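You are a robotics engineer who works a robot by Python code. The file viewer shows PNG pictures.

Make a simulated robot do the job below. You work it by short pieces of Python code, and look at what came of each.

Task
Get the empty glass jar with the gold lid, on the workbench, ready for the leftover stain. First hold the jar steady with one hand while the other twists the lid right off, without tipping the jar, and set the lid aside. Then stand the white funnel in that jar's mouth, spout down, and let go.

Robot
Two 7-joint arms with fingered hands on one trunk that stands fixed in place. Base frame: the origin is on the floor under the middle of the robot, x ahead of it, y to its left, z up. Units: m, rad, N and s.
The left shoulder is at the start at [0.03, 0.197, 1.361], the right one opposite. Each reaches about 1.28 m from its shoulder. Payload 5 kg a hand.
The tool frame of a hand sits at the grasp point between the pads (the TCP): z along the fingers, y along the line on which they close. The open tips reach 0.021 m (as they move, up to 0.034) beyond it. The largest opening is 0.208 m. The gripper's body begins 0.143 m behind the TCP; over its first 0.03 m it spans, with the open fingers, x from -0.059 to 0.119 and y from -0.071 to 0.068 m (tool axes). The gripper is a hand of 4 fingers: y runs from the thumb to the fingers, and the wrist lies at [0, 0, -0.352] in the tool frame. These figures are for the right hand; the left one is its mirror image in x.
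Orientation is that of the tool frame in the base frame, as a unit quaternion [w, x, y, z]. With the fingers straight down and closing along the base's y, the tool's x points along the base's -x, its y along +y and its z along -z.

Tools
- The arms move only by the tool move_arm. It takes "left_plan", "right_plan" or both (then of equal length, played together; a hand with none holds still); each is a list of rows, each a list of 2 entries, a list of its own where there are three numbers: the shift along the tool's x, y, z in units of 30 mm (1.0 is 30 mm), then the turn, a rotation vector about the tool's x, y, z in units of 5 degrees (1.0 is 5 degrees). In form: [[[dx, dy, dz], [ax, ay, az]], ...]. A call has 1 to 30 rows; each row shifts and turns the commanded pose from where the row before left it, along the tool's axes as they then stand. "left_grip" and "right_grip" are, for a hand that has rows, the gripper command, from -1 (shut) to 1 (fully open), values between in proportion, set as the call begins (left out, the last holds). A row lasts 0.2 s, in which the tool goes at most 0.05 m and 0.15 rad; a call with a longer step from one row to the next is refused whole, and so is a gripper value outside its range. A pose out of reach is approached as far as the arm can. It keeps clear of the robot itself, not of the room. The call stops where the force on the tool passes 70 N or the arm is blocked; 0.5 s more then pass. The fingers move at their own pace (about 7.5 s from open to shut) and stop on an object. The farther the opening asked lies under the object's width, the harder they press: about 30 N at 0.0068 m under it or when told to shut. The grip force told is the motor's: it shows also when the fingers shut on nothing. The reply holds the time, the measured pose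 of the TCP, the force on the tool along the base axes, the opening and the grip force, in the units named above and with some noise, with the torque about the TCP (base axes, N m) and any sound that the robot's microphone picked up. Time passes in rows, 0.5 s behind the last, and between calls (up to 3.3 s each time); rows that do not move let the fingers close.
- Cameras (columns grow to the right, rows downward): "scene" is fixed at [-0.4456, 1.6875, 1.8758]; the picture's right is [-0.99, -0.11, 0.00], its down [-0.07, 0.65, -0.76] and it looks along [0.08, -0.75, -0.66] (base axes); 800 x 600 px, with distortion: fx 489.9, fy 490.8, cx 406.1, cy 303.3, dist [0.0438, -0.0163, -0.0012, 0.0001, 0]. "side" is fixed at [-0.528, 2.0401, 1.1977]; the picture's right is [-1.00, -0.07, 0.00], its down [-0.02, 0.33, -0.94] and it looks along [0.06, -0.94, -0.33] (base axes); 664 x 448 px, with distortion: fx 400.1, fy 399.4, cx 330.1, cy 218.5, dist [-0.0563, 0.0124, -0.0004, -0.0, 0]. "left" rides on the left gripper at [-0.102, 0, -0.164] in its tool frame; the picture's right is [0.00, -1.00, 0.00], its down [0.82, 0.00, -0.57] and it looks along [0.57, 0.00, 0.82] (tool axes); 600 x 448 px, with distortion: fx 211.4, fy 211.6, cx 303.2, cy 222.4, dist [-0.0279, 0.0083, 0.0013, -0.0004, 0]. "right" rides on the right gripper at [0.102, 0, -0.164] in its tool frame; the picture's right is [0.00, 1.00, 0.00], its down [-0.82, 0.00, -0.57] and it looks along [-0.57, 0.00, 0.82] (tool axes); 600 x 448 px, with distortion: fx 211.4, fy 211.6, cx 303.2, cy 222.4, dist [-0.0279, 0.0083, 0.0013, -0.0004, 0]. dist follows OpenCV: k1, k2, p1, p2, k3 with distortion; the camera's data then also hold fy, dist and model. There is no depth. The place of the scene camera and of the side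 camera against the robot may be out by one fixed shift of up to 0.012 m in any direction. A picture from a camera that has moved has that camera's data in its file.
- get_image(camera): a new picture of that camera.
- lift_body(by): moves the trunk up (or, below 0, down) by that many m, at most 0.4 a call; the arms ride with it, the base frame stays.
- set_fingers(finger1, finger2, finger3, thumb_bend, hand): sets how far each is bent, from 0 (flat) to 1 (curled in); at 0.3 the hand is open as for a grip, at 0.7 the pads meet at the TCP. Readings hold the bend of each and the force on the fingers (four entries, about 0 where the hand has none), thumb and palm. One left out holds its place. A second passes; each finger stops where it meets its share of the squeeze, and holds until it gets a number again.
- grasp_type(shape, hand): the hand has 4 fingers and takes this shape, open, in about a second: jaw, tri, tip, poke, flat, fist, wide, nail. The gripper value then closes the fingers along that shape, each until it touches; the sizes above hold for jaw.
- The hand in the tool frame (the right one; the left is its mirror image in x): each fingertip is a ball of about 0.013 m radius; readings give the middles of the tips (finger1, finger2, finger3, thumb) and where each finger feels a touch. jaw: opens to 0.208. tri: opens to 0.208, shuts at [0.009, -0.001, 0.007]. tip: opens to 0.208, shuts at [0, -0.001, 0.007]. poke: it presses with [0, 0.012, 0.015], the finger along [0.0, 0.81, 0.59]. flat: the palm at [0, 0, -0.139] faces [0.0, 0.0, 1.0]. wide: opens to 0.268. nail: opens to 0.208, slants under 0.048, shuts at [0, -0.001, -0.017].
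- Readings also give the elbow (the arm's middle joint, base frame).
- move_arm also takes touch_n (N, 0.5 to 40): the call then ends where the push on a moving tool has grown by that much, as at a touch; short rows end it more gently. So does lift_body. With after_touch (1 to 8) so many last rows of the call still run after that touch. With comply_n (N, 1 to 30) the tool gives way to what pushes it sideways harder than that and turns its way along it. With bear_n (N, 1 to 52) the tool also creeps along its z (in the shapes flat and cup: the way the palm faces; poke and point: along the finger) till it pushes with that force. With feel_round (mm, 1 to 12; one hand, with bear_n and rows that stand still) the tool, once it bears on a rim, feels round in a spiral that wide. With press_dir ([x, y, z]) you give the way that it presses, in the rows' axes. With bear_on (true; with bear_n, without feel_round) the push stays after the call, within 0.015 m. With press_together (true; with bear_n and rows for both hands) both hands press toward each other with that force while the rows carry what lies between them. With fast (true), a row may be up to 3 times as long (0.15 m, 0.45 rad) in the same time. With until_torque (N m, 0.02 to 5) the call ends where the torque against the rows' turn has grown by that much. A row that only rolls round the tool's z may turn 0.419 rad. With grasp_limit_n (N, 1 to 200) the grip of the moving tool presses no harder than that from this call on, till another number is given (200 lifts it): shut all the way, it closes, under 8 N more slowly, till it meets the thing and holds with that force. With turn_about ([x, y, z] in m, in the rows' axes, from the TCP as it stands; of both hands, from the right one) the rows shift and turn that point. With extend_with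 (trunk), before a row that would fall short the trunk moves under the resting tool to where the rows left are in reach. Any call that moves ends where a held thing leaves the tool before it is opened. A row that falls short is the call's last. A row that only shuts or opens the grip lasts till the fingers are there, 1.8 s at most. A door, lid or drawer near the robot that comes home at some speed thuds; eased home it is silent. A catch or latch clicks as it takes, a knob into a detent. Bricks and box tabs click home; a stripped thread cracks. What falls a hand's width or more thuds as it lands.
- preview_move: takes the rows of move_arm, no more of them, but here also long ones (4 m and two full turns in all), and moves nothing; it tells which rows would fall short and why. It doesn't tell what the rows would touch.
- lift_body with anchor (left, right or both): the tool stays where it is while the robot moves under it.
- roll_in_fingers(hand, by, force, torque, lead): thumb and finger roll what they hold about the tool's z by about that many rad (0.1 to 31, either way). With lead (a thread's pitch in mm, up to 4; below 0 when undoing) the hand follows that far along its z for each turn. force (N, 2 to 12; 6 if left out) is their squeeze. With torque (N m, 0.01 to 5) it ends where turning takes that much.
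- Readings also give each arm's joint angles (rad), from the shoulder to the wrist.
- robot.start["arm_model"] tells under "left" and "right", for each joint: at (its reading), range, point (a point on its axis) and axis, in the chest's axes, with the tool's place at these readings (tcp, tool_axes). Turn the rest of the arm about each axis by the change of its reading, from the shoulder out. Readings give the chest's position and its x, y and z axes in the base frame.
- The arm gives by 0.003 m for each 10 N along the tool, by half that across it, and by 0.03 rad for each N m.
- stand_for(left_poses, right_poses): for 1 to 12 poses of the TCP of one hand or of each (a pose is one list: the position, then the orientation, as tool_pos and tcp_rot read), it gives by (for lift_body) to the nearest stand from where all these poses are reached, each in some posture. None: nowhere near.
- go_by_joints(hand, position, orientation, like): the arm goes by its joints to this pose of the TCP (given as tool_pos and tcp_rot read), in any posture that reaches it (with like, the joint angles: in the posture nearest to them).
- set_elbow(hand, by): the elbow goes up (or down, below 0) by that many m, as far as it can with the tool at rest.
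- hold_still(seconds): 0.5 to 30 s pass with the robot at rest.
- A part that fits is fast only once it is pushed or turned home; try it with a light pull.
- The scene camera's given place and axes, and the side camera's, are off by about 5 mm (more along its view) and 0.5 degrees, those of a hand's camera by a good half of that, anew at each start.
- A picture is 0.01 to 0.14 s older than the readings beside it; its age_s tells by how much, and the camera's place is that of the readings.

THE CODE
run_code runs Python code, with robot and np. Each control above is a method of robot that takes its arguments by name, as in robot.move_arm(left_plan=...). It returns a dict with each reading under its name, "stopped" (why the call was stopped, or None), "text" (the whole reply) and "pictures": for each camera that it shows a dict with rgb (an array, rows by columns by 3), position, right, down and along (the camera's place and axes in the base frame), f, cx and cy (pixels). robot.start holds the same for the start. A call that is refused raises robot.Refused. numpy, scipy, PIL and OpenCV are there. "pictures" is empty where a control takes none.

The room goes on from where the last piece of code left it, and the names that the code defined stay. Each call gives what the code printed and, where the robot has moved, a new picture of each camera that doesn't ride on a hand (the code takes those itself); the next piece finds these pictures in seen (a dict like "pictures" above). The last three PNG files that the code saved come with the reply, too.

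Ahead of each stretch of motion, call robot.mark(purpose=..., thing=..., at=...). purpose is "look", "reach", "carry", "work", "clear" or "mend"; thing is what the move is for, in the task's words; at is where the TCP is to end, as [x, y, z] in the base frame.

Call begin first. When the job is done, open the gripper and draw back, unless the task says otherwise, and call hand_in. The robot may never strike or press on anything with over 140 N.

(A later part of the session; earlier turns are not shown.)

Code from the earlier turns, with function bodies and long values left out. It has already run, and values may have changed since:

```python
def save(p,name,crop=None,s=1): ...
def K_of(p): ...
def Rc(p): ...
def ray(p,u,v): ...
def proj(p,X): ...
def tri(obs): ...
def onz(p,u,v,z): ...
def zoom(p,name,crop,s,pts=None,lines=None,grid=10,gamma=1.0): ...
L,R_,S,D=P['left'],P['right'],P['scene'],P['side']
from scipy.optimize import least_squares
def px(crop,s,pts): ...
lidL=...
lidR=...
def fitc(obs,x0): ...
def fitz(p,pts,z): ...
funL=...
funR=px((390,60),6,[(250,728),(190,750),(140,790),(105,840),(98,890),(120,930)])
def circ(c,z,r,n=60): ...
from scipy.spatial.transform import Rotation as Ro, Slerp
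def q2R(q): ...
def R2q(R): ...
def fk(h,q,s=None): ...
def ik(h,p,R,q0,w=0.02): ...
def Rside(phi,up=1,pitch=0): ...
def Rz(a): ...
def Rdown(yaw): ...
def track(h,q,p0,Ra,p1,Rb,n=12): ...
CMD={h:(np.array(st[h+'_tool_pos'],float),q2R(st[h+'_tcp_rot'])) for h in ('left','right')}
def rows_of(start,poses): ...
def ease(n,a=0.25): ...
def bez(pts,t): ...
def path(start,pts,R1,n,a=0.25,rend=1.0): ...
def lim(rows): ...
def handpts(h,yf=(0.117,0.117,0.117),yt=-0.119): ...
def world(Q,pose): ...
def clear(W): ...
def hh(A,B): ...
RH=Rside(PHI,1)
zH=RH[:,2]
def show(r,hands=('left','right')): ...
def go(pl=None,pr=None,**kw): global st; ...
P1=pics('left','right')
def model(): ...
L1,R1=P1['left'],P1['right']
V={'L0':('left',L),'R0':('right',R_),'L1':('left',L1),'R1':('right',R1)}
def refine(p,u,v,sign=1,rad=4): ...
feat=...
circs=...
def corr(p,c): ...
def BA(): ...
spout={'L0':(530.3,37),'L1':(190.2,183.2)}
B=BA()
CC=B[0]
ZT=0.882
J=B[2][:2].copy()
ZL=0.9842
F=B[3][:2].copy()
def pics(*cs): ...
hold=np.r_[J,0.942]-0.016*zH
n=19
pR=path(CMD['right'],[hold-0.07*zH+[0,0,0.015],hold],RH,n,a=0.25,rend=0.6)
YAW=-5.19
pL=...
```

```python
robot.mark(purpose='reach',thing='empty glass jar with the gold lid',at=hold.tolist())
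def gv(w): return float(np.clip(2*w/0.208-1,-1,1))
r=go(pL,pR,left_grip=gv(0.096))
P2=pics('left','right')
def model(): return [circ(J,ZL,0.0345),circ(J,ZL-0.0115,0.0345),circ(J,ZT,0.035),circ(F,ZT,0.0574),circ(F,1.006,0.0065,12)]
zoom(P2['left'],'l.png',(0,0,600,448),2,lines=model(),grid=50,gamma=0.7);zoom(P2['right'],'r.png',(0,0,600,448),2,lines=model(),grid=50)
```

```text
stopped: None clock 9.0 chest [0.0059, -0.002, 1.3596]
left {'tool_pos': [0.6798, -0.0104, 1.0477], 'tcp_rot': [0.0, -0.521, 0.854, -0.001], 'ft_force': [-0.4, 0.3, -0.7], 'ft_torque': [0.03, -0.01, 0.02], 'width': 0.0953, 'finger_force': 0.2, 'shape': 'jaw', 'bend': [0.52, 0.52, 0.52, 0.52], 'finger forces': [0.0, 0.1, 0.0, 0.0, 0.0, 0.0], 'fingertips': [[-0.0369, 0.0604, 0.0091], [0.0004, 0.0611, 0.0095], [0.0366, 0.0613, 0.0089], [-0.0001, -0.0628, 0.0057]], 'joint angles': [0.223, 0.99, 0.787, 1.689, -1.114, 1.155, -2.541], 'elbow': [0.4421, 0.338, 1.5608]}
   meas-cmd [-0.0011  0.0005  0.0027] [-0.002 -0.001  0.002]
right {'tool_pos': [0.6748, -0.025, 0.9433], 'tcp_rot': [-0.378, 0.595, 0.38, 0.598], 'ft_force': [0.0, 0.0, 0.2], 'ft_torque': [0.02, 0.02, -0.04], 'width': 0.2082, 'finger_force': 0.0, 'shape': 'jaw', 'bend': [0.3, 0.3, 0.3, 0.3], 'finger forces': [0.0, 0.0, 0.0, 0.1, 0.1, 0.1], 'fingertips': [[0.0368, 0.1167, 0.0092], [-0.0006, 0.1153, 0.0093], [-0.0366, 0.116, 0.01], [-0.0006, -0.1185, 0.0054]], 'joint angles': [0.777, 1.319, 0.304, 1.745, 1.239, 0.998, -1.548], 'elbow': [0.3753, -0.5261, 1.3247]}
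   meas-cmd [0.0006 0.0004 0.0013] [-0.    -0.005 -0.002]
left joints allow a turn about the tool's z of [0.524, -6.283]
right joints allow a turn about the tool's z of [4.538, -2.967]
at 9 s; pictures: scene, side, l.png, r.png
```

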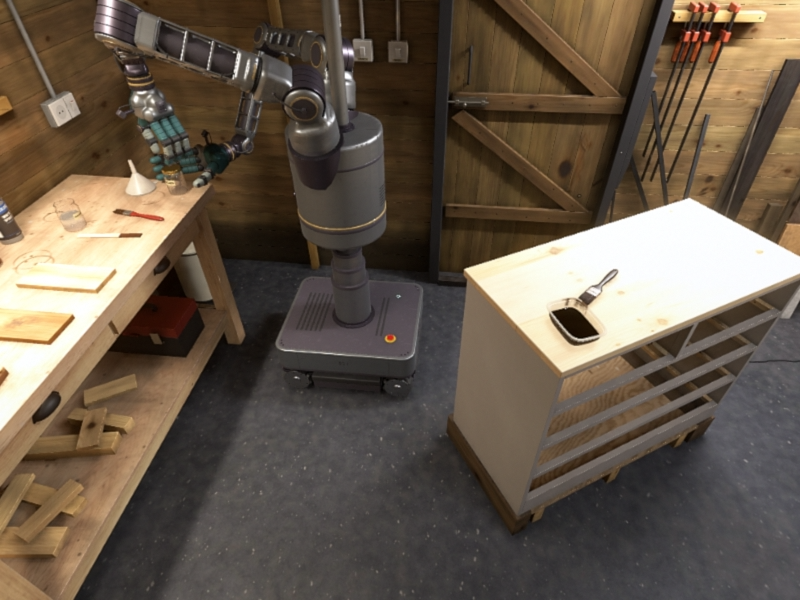

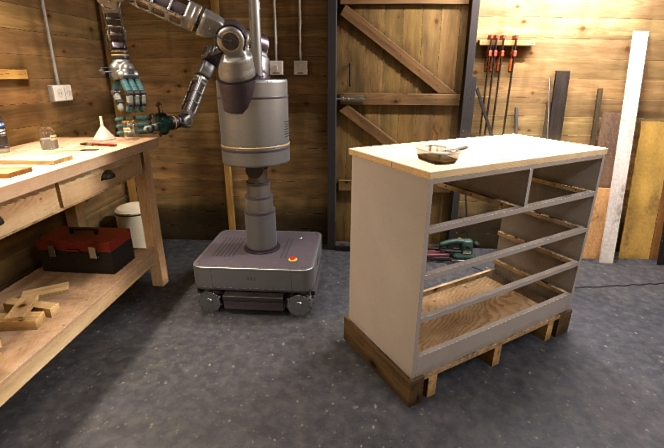

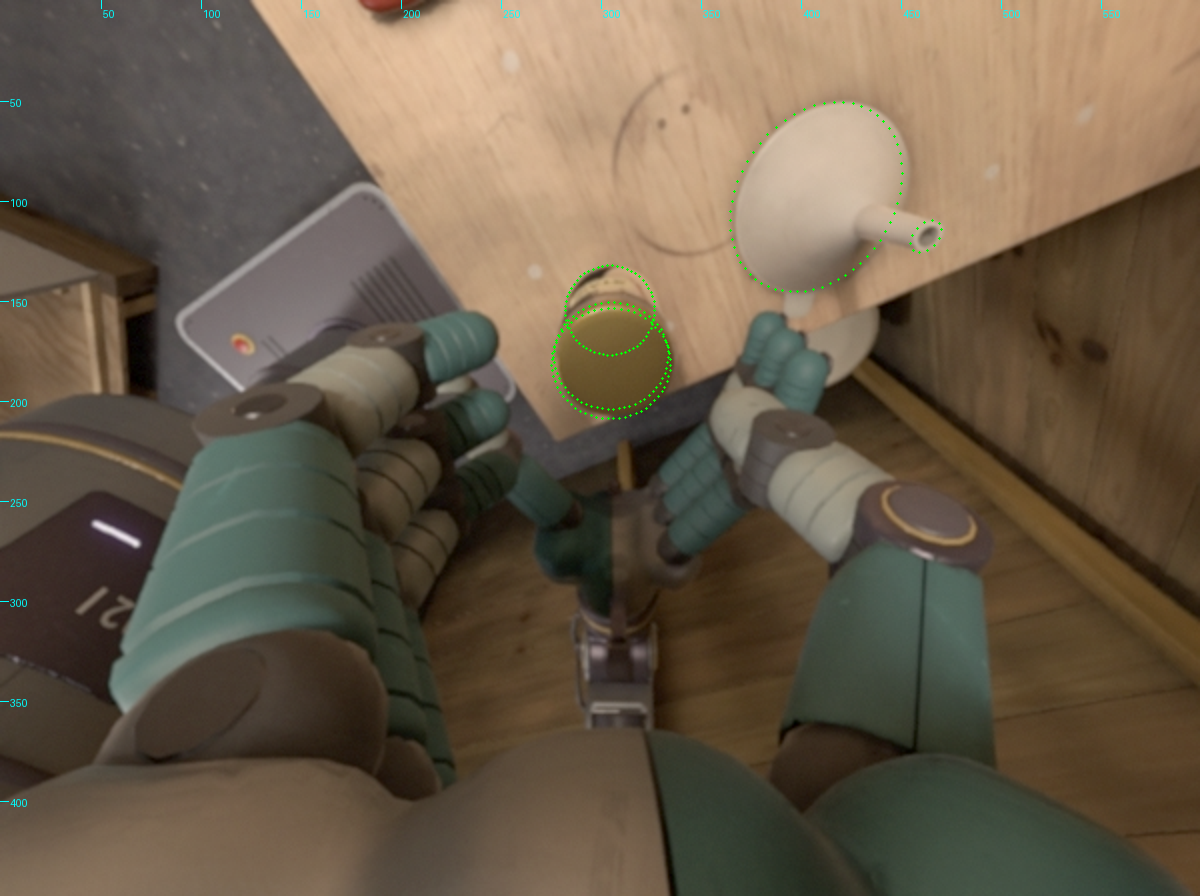

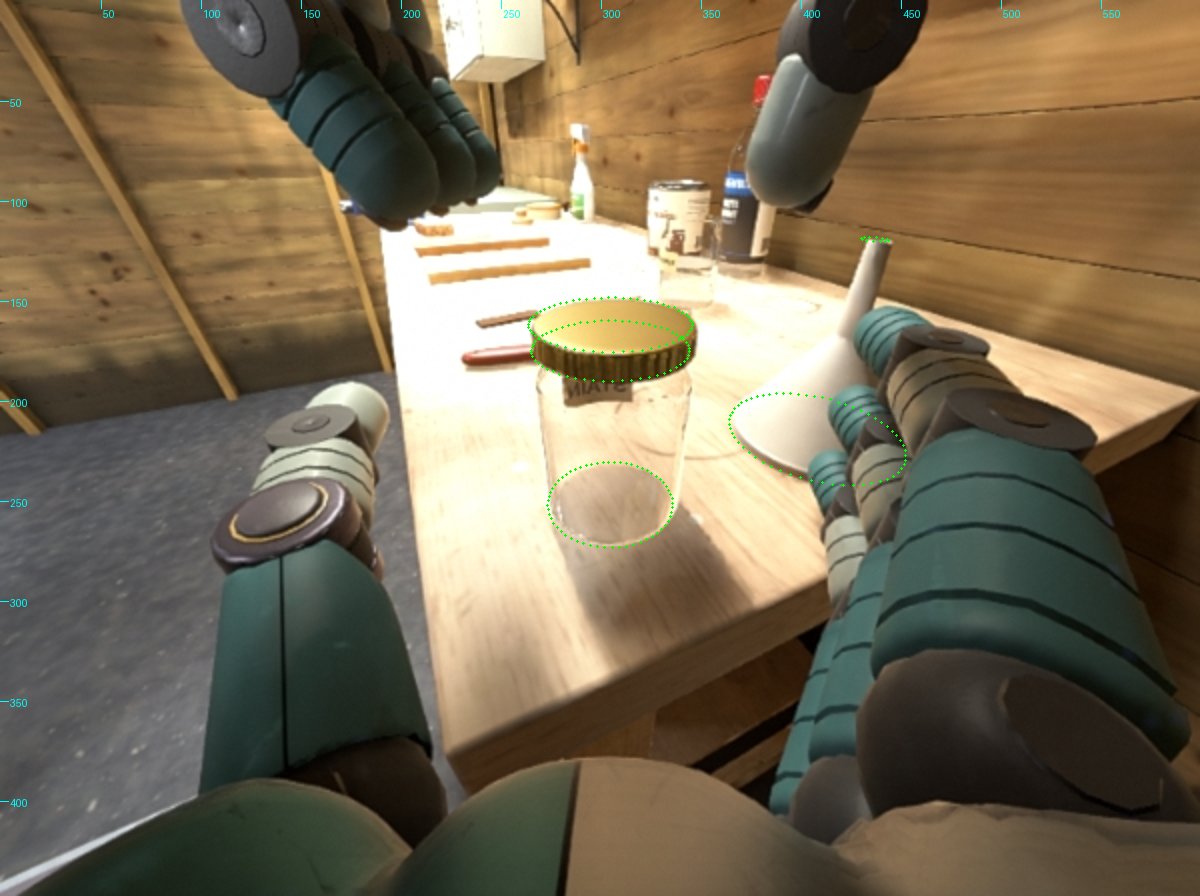

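```python
hold=np.r_[J,0.941]-0.005*zH
robot.mark(purpose='reach',thing='empty glass jar with the gold lid',at=hold.tolist())
r=go(None,path(CMD['right'],[hold],RH,3,a=0))
r=robot.set_fingers(finger2=0.7,finger3=0.7,thumb_bend=0.7,hand='right');st=r;show(r)
P3=pics('left','right')
zoom(P3['left'],'l.png',(150,50,450,300),4,lines=model(),grid=50,gamma=0.7);zoom(P3['right'],'r.png',(150,50,450,300),4,lines=model(),grid=50)
```

```text
stopped: None clock 10.0 chest [0.006, -0.002, 1.3596]
left {'tool_pos': [0.6799, -0.0105, 1.0477], 'tcp_rot': [0.0, -0.522, 0.853, -0.002], 'ft_force': [-0.8, 0.4, -0.1], 'ft_torque': [-0.01, -0.03, 0.03], 'width': 0.0953, 'finger_force': 0.1, 'shape': 'jaw', 'bend': [0.52, 0.52, 0.52, 0.52], 'finger forces': [0.0, 0.1, 0.0, 0.1, 0.0, 0.1], 'fingertips': [[-0.0369, 0.0604, 0.0091], [0.0004, 0.0611, 0.0095], [0.0366, 0.0613, 0.0089], [-0.0001, -0.0628, 0.0057]], 'joint angles': [0.223, 0.99, 0.785, 1.688, -1.112, 1.155, -2.538], 'elbow': [0.4429, 0.3348, 1.5639]}
   meas-cmd [-0.001   0.0004  0.0027] [-0.003 -0.002  0.005]
right {'tool_pos': [0.6771, -0.0143, 0.9424], 'tcp_rot': [-0.379, 0.596, 0.38, 0.597], 'ft_force': [-0.4, -0.3, 0.2], 'ft_torque': [0.0, 0.02, 0.0], 'width': 0.2082, 'finger_force': 0.0, 'shape': 'jaw', 'bend': [0.3, 0.3, 0.3, 0.3], 'finger forces': [0.0, 0.0, 0.1, 0.0, 0.0, 0.0], 'fingertips': [[0.0368, 0.1167, 0.0092], [-0.0006, 0.1153, 0.0093], [-0.0366, 0.116, 0.01], [-0.0006, -0.1185, 0.0054]], 'joint angles': [0.768, 1.33, 0.312, 1.742, 1.251, 0.986, -1.553], 'elbow': [0.3806, -0.5212, 1.3216]}
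   meas-cmd [-0.0017  0.0011  0.0014] [-0.    -0.002 -0.001]
right joints allow a turn about the tool's z of [4.538, -2.793]
stopped: None clock 11.3 chest [0.006, -0.002, 1.3596]
left {'tool_pos': [0.6799, -0.0104, 1.0476], 'tcp_rot': [0.0, -0.522, 0.853, -0.002], 'ft_force': [0.5, -0.6, -0.5], 'mean force': [0.06, -0.03, 0.2], 'ft_torque': [0.02, -0.01, -0.01], 'width': 0.0953, 'finger_force': 0.0, 'shape': 'jaw', 'bend': [0.52, 0.52, 0.52, 0.52], 'finger forces': [0.0, 0.0, 0.0, 0.1, 0.0, 0.0], 'fingertips': [[-0.0369, 0.0604, 0.0091], [0.0004, 0.0611, 0.0095], [0.0366, 0.0613, 0.0089], [-0.0001, -0.0628, 0.0057]], 'joint angles': [0.223, 0.99, 0.785, 1.688, -1.112, 1.155, -2.538], 'elbow': [0.4429, 0.3348, 1.5639]}
   meas-cmd [-0.001   0.0005  0.0026] [-0.003 -0.002  0.005]
right {'tool_pos': [0.6771, -0.0161, 0.9424], 'tcp_rot': [-0.379, 0.595, 0.381, 0.598], 'ft_force': [-0.1, -0.8, -0.7], 'mean force': [0.03, 0.02, 0.03], 'ft_torque': [-0.02, -0.01, -0.02], 'width': 0.1588, 'finger_force': 0.1, 'shape': 'fingers', 'bend': [0.3, 0.49, 0.49, 0.68], 'finger forces': [0.0, 0.0, 0.0, 0.0, 0.0, 0.0], 'fingertips': [[0.0368, 0.1167, 0.0092], [-0.0002, 0.0632, 0.0171], [-0.0365, 0.0638, 0.0167], [0.0002, -0.0537, 0.0194]], 'joint angles': [0.768, 1.33, 0.312, 1.742, 1.251, 0.986, -1.553], 'elbow': [0.3819, -0.5262, 1.3225]}
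   meas-cmd [-0.0017 -0.0007  0.0014] [-0.    -0.005 -0.   ]
at 11 s; pictures: scene, side, l.png, r.png
```

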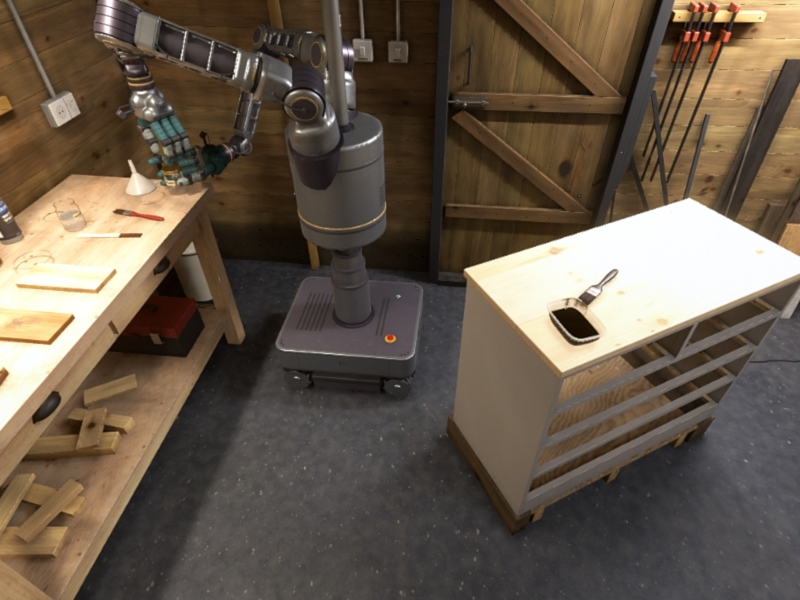

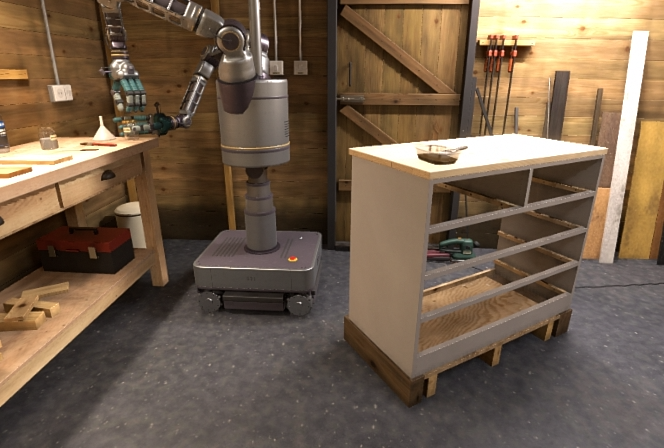

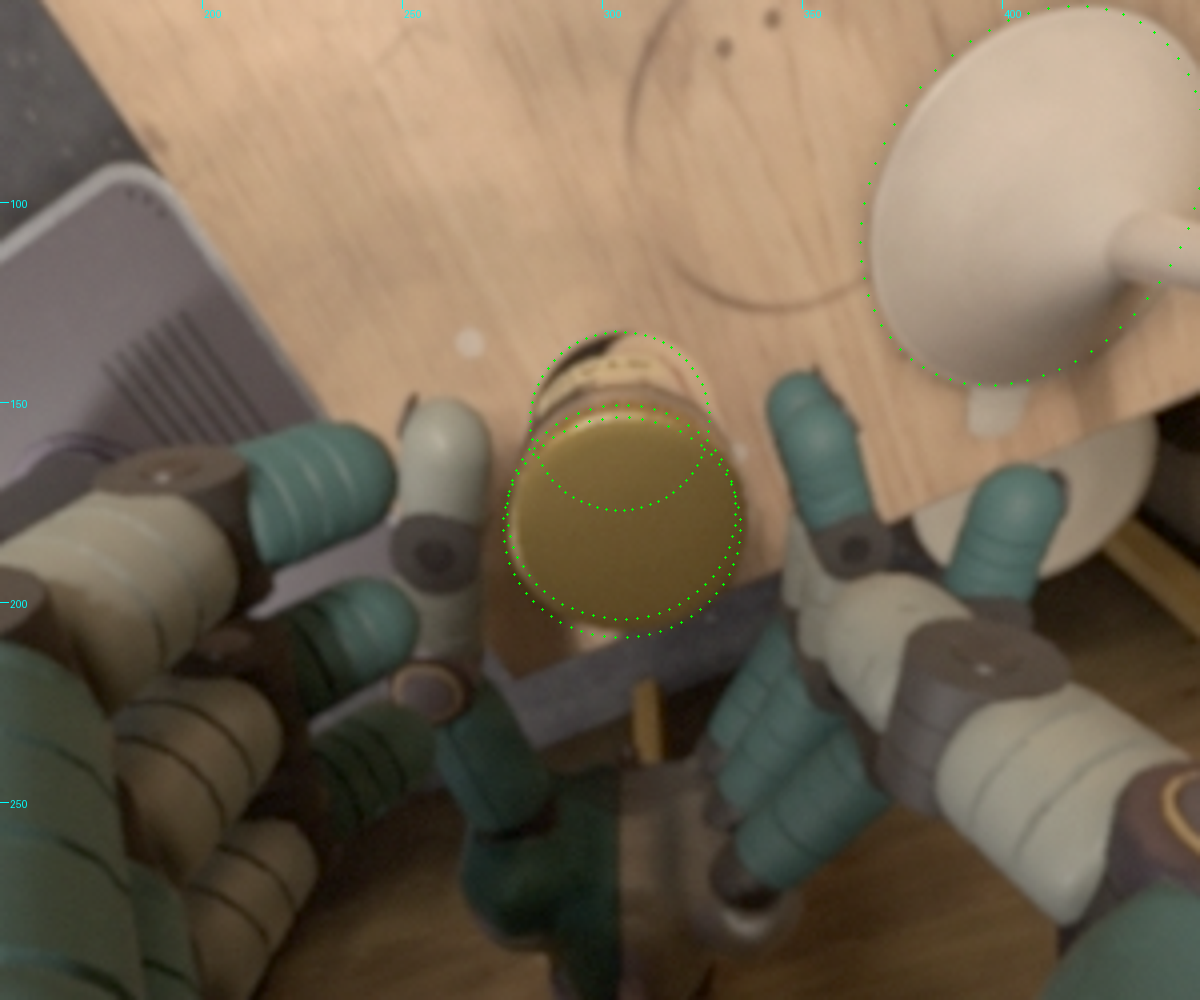

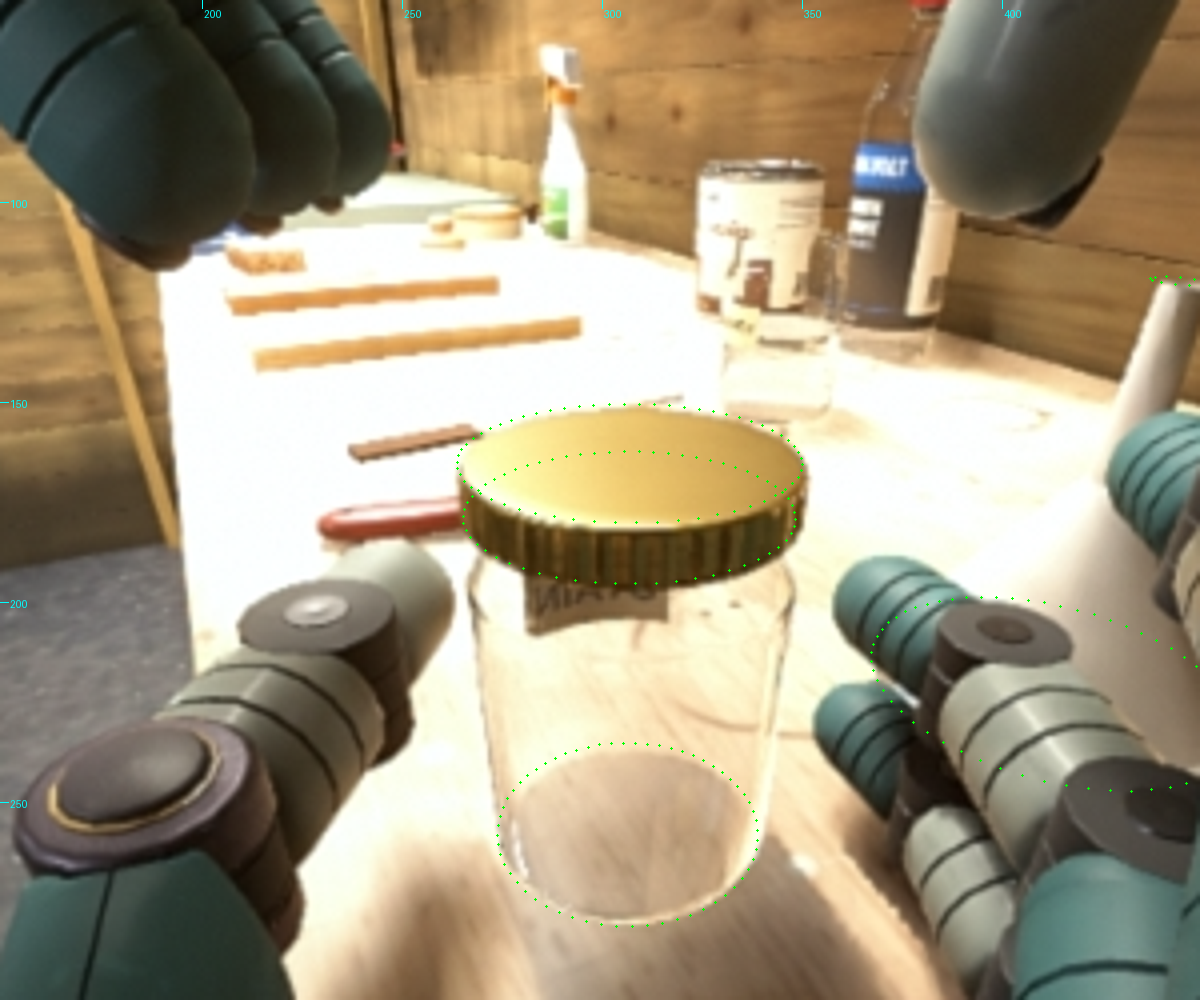

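```python
r=robot.get_image(camera='right');print(r['text'])
```

```text
taken
at 11 s; pictures: none, as the robot has not moved
```

```python
r=robot.hold_still(seconds=0.5);st=r;show(r)
P3=pics('left','right')
zoom(P3['left'],'l.png',(150,50,450,300),4,lines=model(),grid=50,gamma=0.7);zoom(P3['right'],'r.png',(150,50,450,300),4,lines=model(),grid=50)
```

```text
stopped: None clock 11.8 chest [0.0061, -0.002, 1.3596]
left {'tool_pos': [0.68, -0.0104, 1.0476], 'tcp_rot': [0.0, -0.522, 0.853, -0.002], 'ft_force': [0.9, -0.2, 0.0], 'mean force': [-0.22, -0.43, 0.03], 'ft_torque': [0.02, -0.02, -0.02], 'width': 0.0953, 'finger_force': 0.1, 'shape': 'jaw', 'bend': [0.52, 0.52, 0.52, 0.52], 'finger forces': [0.1, 0.1, 0.0, 0.1, 0.0, 0.1], 'fingertips': [[-0.0369, 0.0604, 0.0091], [0.0004, 0.0611, 0.0095], [0.0366, 0.0613, 0.0089], [-0.0001, -0.0628, 0.0057]], 'joint angles': [0.223, 0.99, 0.785, 1.688, -1.112, 1.155, -2.538], 'elbow': [0.4429, 0.3348, 1.5639]}
   meas-cmd [-0.0009  0.0005  0.0026] [-0.003 -0.002  0.005]
right {'tool_pos': [0.6775, -0.0162, 0.9425], 'tcp_rot': [-0.378, 0.596, 0.38, 0.598], 'ft_force': [0.7, 0.2, 0.7], 'mean force': [-0.02, 0.28, 0.17], 'ft_torque': [-0.04, -0.11, 0.05], 'width': 0.1455, 'finger_force': 14.4, 'shape': 'fingers', 'bend': [0.3, 0.55, 0.55, 0.69], 'finger forces': [0.0, 7.4, 7.2, 0.0, 14.4, 0.0], 'fingertips': [[0.0368, 0.1167, 0.0092], [0.0004, 0.0491, 0.016], [-0.0366, 0.0477, 0.0164], [0.0002, -0.0384, 0.0163]], 'touch': [None, [0.0006, 0.0404, 0.013], [-0.037, 0.0372, 0.0134], [0.0002, -0.0269, 0.0142]], 'joint angles': [0.768, 1.33, 0.312, 1.74, 1.25, 0.986, -1.555], 'elbow': [0.3819, -0.5262, 1.3225]}
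   meas-cmd [-0.0013 -0.0008  0.0015] [-0.001 -0.004 -0.003]
at 12 s; pictures: scene, side, l.png, r.png
```

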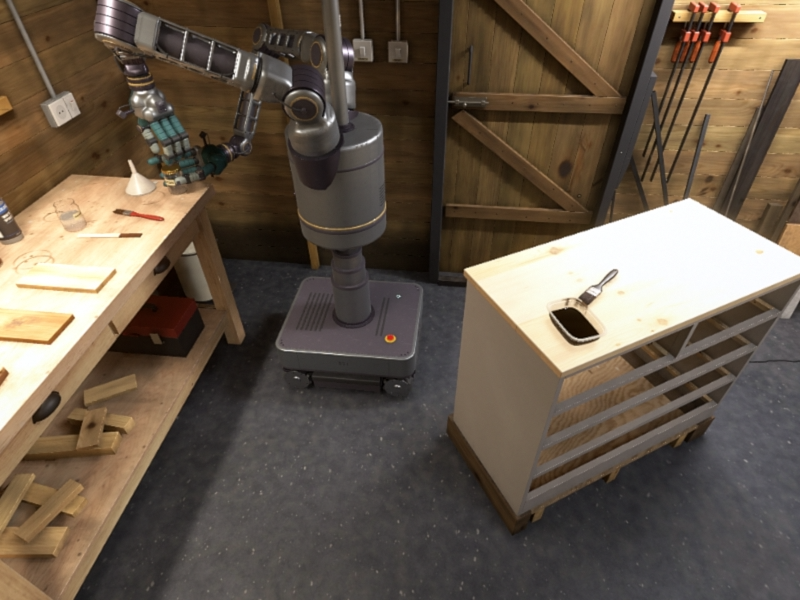

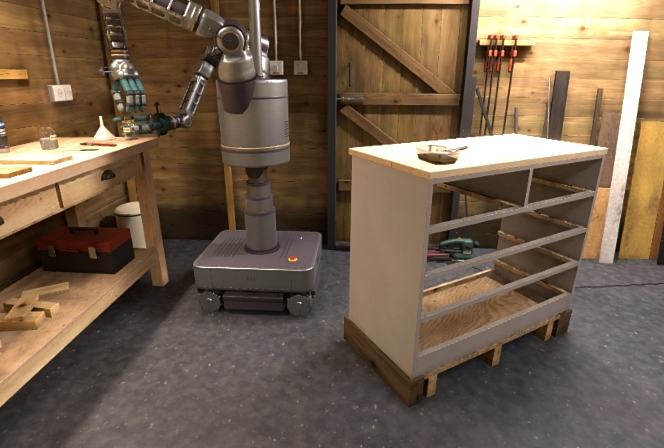

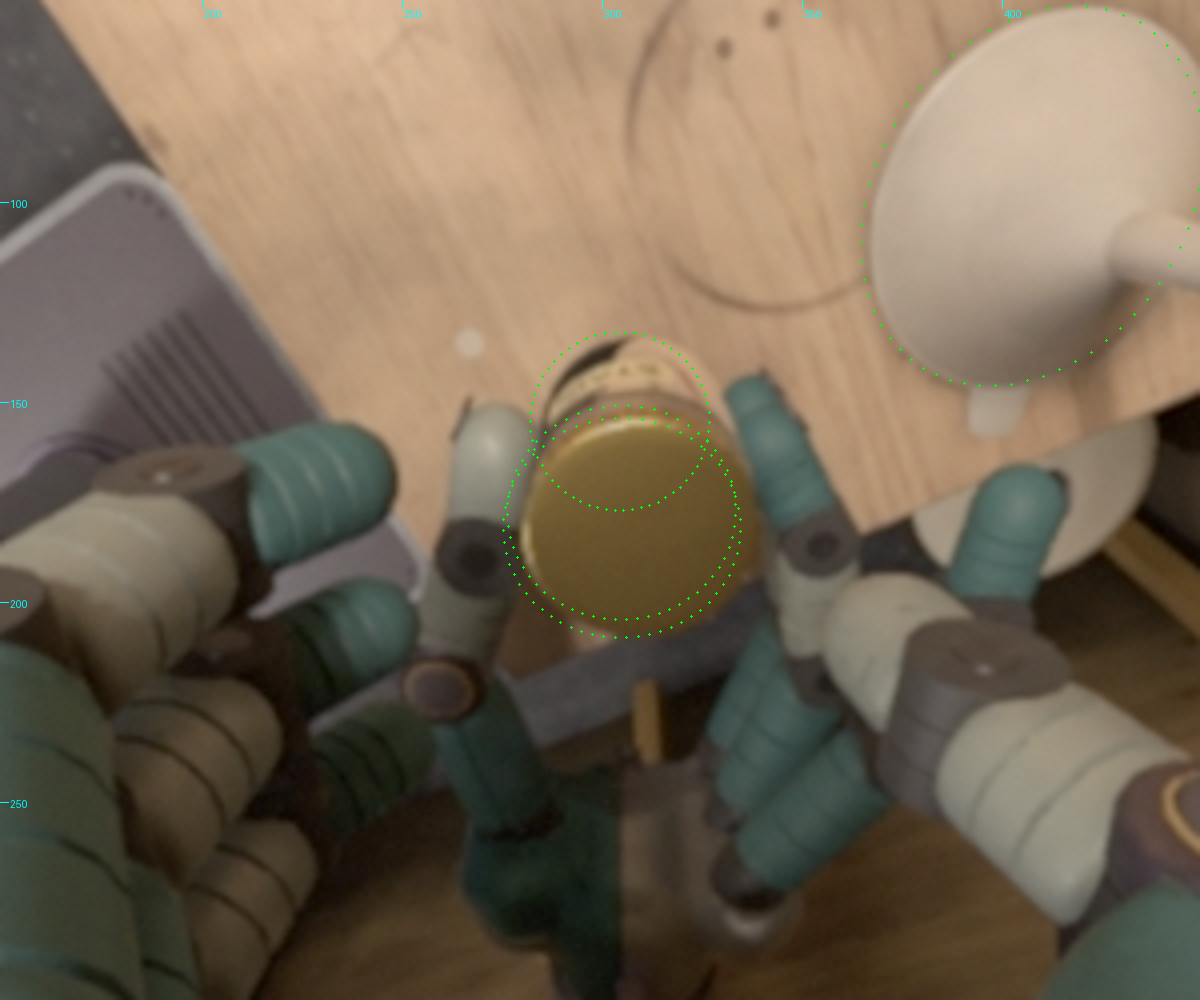

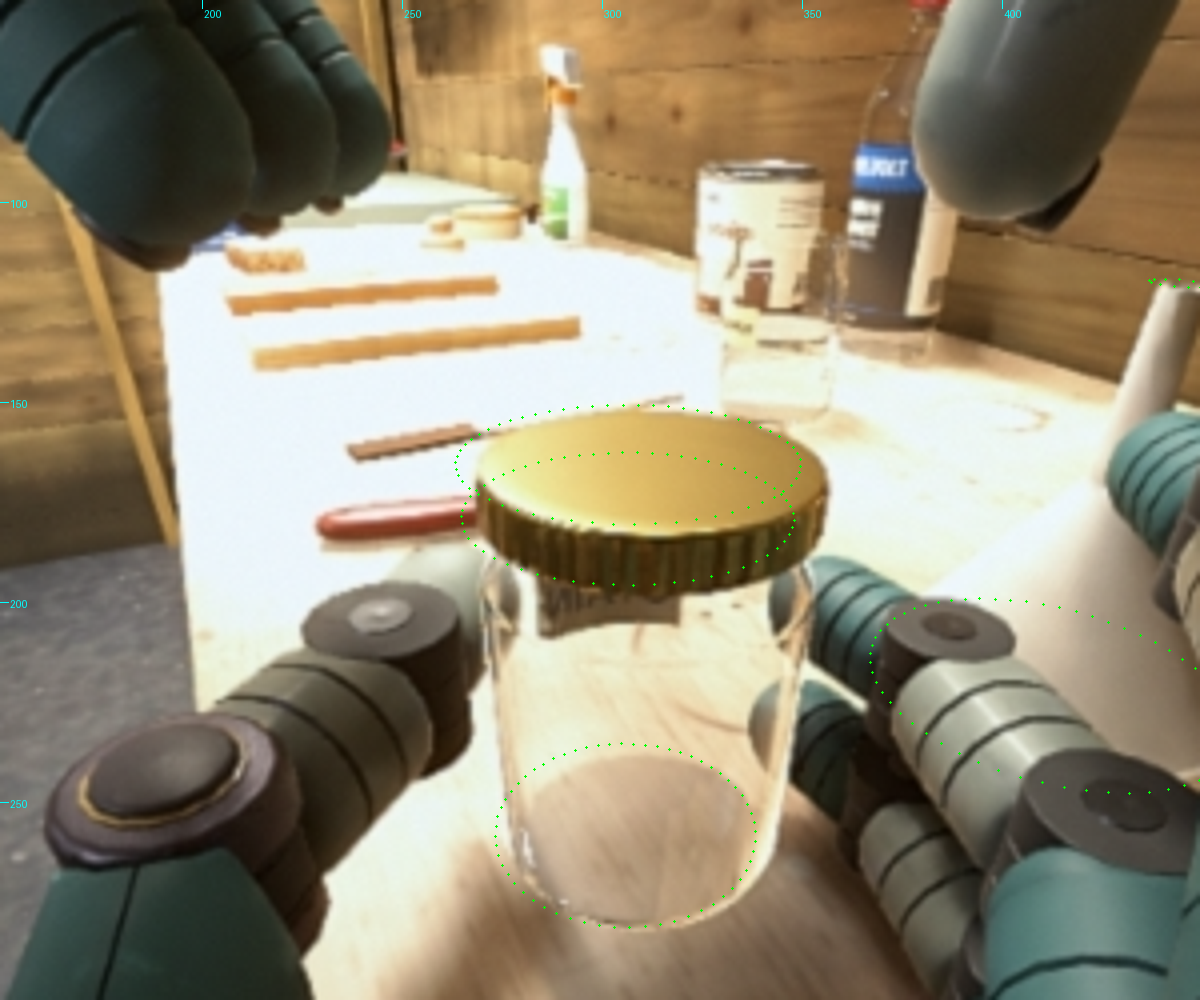

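```python
l,rr=P3['left'],P3['right']
print('thumb joint',tri([(l,267,188.3),(rr,244.5,202.8)]))
print('f2 joint',tri([(l,355,185.8),(rr,387,205.8)]))
print('thumb mid joint',tri([(l,*px((150,50),4,[(441,691)])[0]),(rr,*px((150,50),4,[(160,765)])[0])]))
J2=J+0.0045*RH[:2,1]-0.002*RH[:2,2];print(J2)
M=[circ(J2,ZL,0.0345),circ(J2,ZL-0.0115,0.0345)]
zoom(l,'l.png',(265,135,355,220),12,lines=M,gamma=0.7);zoom(rr,'r.png',(255,135,370,220),10,lines=M)
```

```text
thumb joint (array([ 0.6279, -0.0051,  0.9574]), [array([-0.1,  0. ]), array([0.1, 0. ])])
f2 joint (array([ 0.7329, -0.0555,  0.955 ]), [array([-0.1, -0. ]), array([ 0.1, -0. ])])
thumb mid joint (array([ 0.5887, -0.0449,  0.961 ]), [array([-1.2,  0.7]), array([3.7, 0.5])])
[ 0.6842 -0.0146]
at 12 s; pictures: l.png, r.png
```

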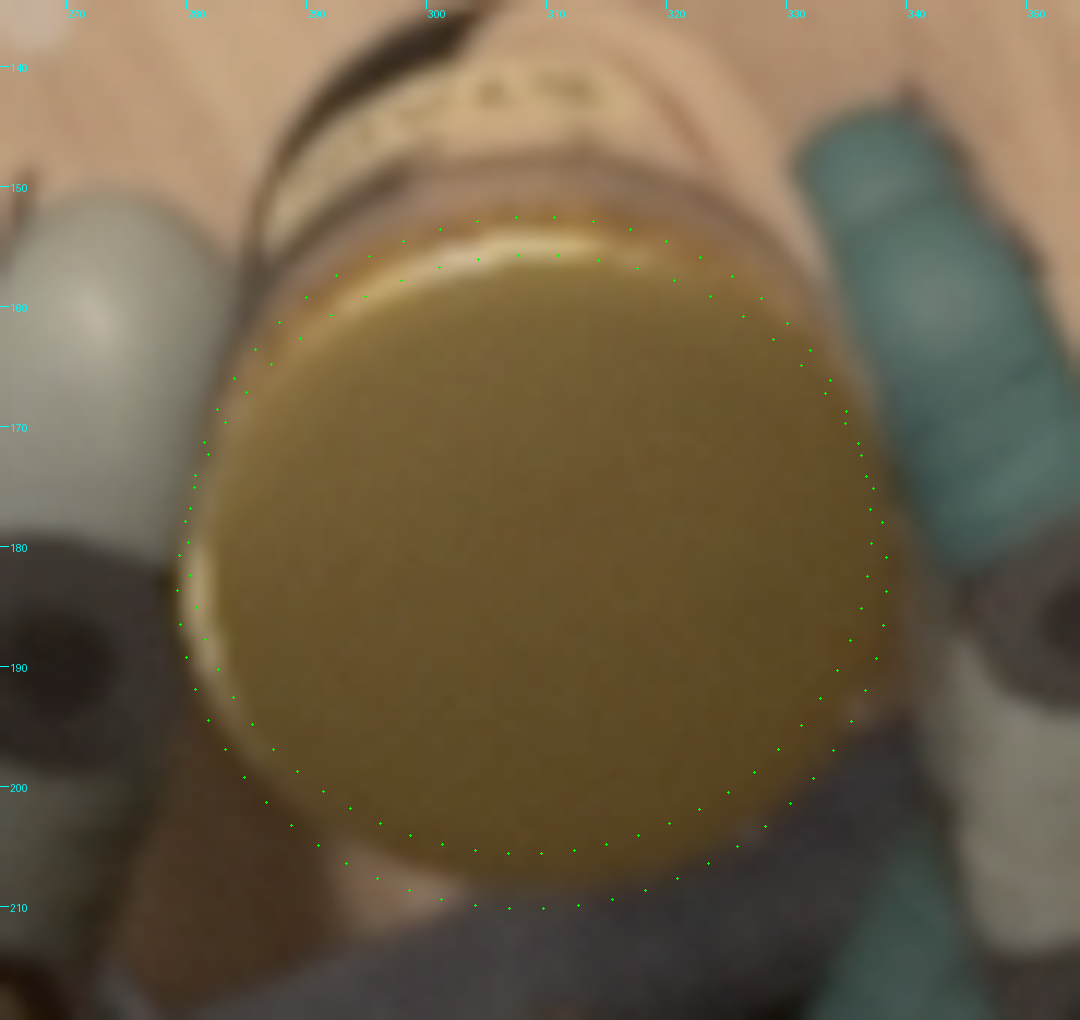

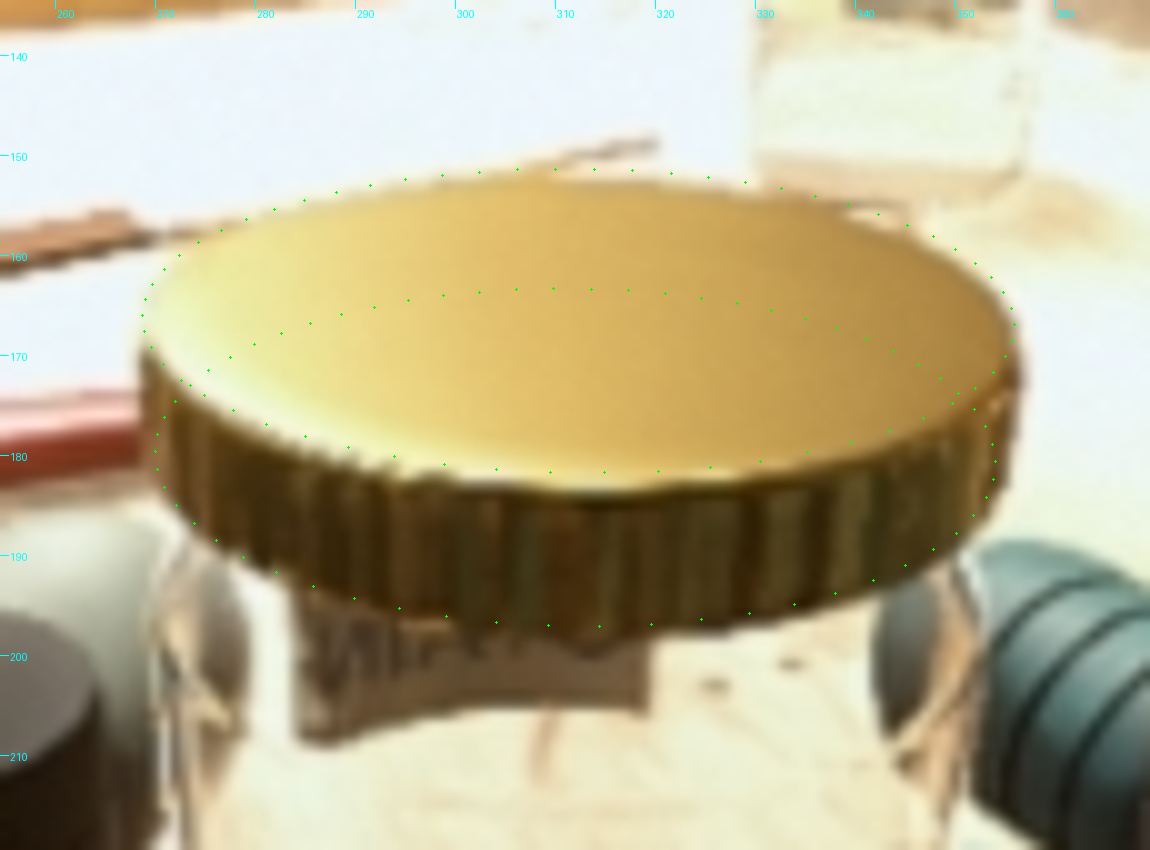

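```python
J2=np.array([0.6848,-0.0141])
tgt=np.array([0.6857,-0.0146,0.9832])
robot.mark(purpose='reach',thing='gold lid',at=tgt.tolist())
r=go(path(CMD['left'],[tgt],CMD['left'][1],6,a=0.35),None,left_grip=gv(0.086))
if not r['stopped'] and np.linalg.norm(r['left_ft_force'])<4:
    r=go([CMD['left']]*2,None,left_grip=-1)
P4=pics('left','right')
M=[circ(J2,0.983,0.035),circ(J2,0.972,0.035)]
zoom(P4['left'],'l.png',(150,80,450,330),4,lines=M,grid=50,gamma=0.7);zoom(P4['right'],'r.png',(150,50,450,300),4,lines=M,grid=50)
```

```text
stopped: None clock 13.5 chest [0.0055, -0.0023, 1.3592]
left {'tool_pos': [0.6846, -0.0135, 0.9853], 'tcp_rot': [0.0, -0.522, 0.853, -0.001], 'ft_force': [0.4, -0.2, -0.5], 'ft_torque': [0.03, -0.06, 0.02], 'width': 0.0865, 'finger_force': 0.0, 'shape': 'jaw', 'bend': [0.54, 0.54, 0.54, 0.53], 'finger forces': [0.0, 0.0, 0.1, 0.0, 0.0, 0.0], 'fingertips': [[-0.0367, 0.0561, 0.0078], [-0.0001, 0.0556, 0.0076], [0.0366, 0.0557, 0.008], [0.0007, -0.0589, 0.0063]], 'joint angles': [0.222, 1.073, 0.735, 1.672, -1.187, 1.098, -2.51], 'elbow': [0.4604, 0.3294, 1.5264]}
   meas-cmd [-0.0011  0.0011  0.0021] [-0.002 -0.001  0.005]
right {'tool_pos': [0.6769, -0.0162, 0.9427], 'tcp_rot': [-0.378, 0.595, 0.381, 0.598], 'ft_force': [-0.7, -0.7, 1.6], 'ft_torque': [0.0, -0.02, 0.02], 'width': 0.1428, 'finger_force': 23.4, 'shape': 'fingers', 'bend': [0.3, 0.54, 0.54, 0.69], 'finger forces': [0.0, 11.2, 10.7, 0.0, 23.6, 0.1], 'fingertips': [[0.0368, 0.1167, 0.0092], [0.0008, 0.0511, 0.0178], [-0.0377, 0.0495, 0.0169], [0.0001, -0.0373, 0.0163]], 'touch': [None, [0.0001, 0.0419, 0.0146], [-0.0365, 0.0394, 0.014], [-0.0003, -0.026, 0.0134]], 'joint angles': [0.768, 1.332, 0.312, 1.74, 1.25, 0.986, -1.555], 'elbow': [0.3792, -0.522, 1.3232]}
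   meas-cmd [-0.0019 -0.0008  0.0017] [-0.001 -0.006 -0.001]
left joints allow a turn about the tool's z of [0.524, -6.283]
stopped: None clock 17.0 chest [0.0056, -0.0023, 1.3592]
left {'tool_pos': [0.6847, -0.0137, 0.9851], 'tcp_rot': [-0.001, -0.522, 0.853, -0.001], 'ft_force': [0.9, -0.5, -0.5], 'mean force': [0.4, -0.19, -0.08], 'ft_torque': [0.06, 0.08, -0.07], 'width': 0.0536, 'finger_force': 29.8, 'shape': 'jaw', 'bend': [0.67, 0.59, 0.65, 0.56], 'finger forces': [7.4, 9.3, 8.5, 0.0, 27.4, 0.0], 'fingertips': [[-0.0371, 0.0232, 0.0075], [-0.0001, 0.0424, 0.008], [0.0374, 0.024, 0.0085], [-0.0002, -0.0499, 0.0051]], 'touch': [[-0.0282, 0.0157, 0.0076], [0.0009, 0.0319, 0.0075], [0.0288, 0.0179, 0.008], [-0.0009, -0.0381, 0.0053]], 'joint angles': [0.222, 1.075, 0.737, 1.67, -1.185, 1.1, -2.515], 'elbow': [0.4637, 0.3274, 1.5267]}
   meas-cmd [-0.001   0.0009  0.0019] [-0.003  0.001  0.005]
right {'tool_pos': [0.6766, -0.0162, 0.9426], 'tcp_rot': [-0.379, 0.595, 0.382, 0.598], 'ft_force': [-1.4, 0.7, 0.3], 'mean force': [-0.97, 0.41, 1.27], 'ft_torque': [-0.05, -0.12, 0.06], 'width': 0.1428, 'finger_force': 23.0, 'shape': 'fingers', 'bend': [0.3, 0.54, 0.54, 0.69], 'finger forces': [0.1, 10.9, 10.6, 0.0, 24.1, 0.0], 'fingertips': [[0.0368, 0.1167, 0.0092], [-0.0003, 0.0517, 0.017], [-0.0377, 0.0495, 0.0169], [0.0001, -0.0373, 0.0163]], 'touch': [None, [-0.0003, 0.0423, 0.0142], [-0.0365, 0.0411, 0.0137], [0.0002, -0.0253, 0.0138]], 'joint angles': [0.768, 1.332, 0.312, 1.74, 1.248, 0.988, -1.557], 'elbow': [0.3817, -0.5207, 1.3204]}
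   meas-cmd [-0.0022 -0.0008  0.0016] [-0.001 -0.006  0.001]
left joints allow a turn about the tool's z of [0.524, -6.283]
at 17 s; pictures: scene, side, l.png, r.png
```

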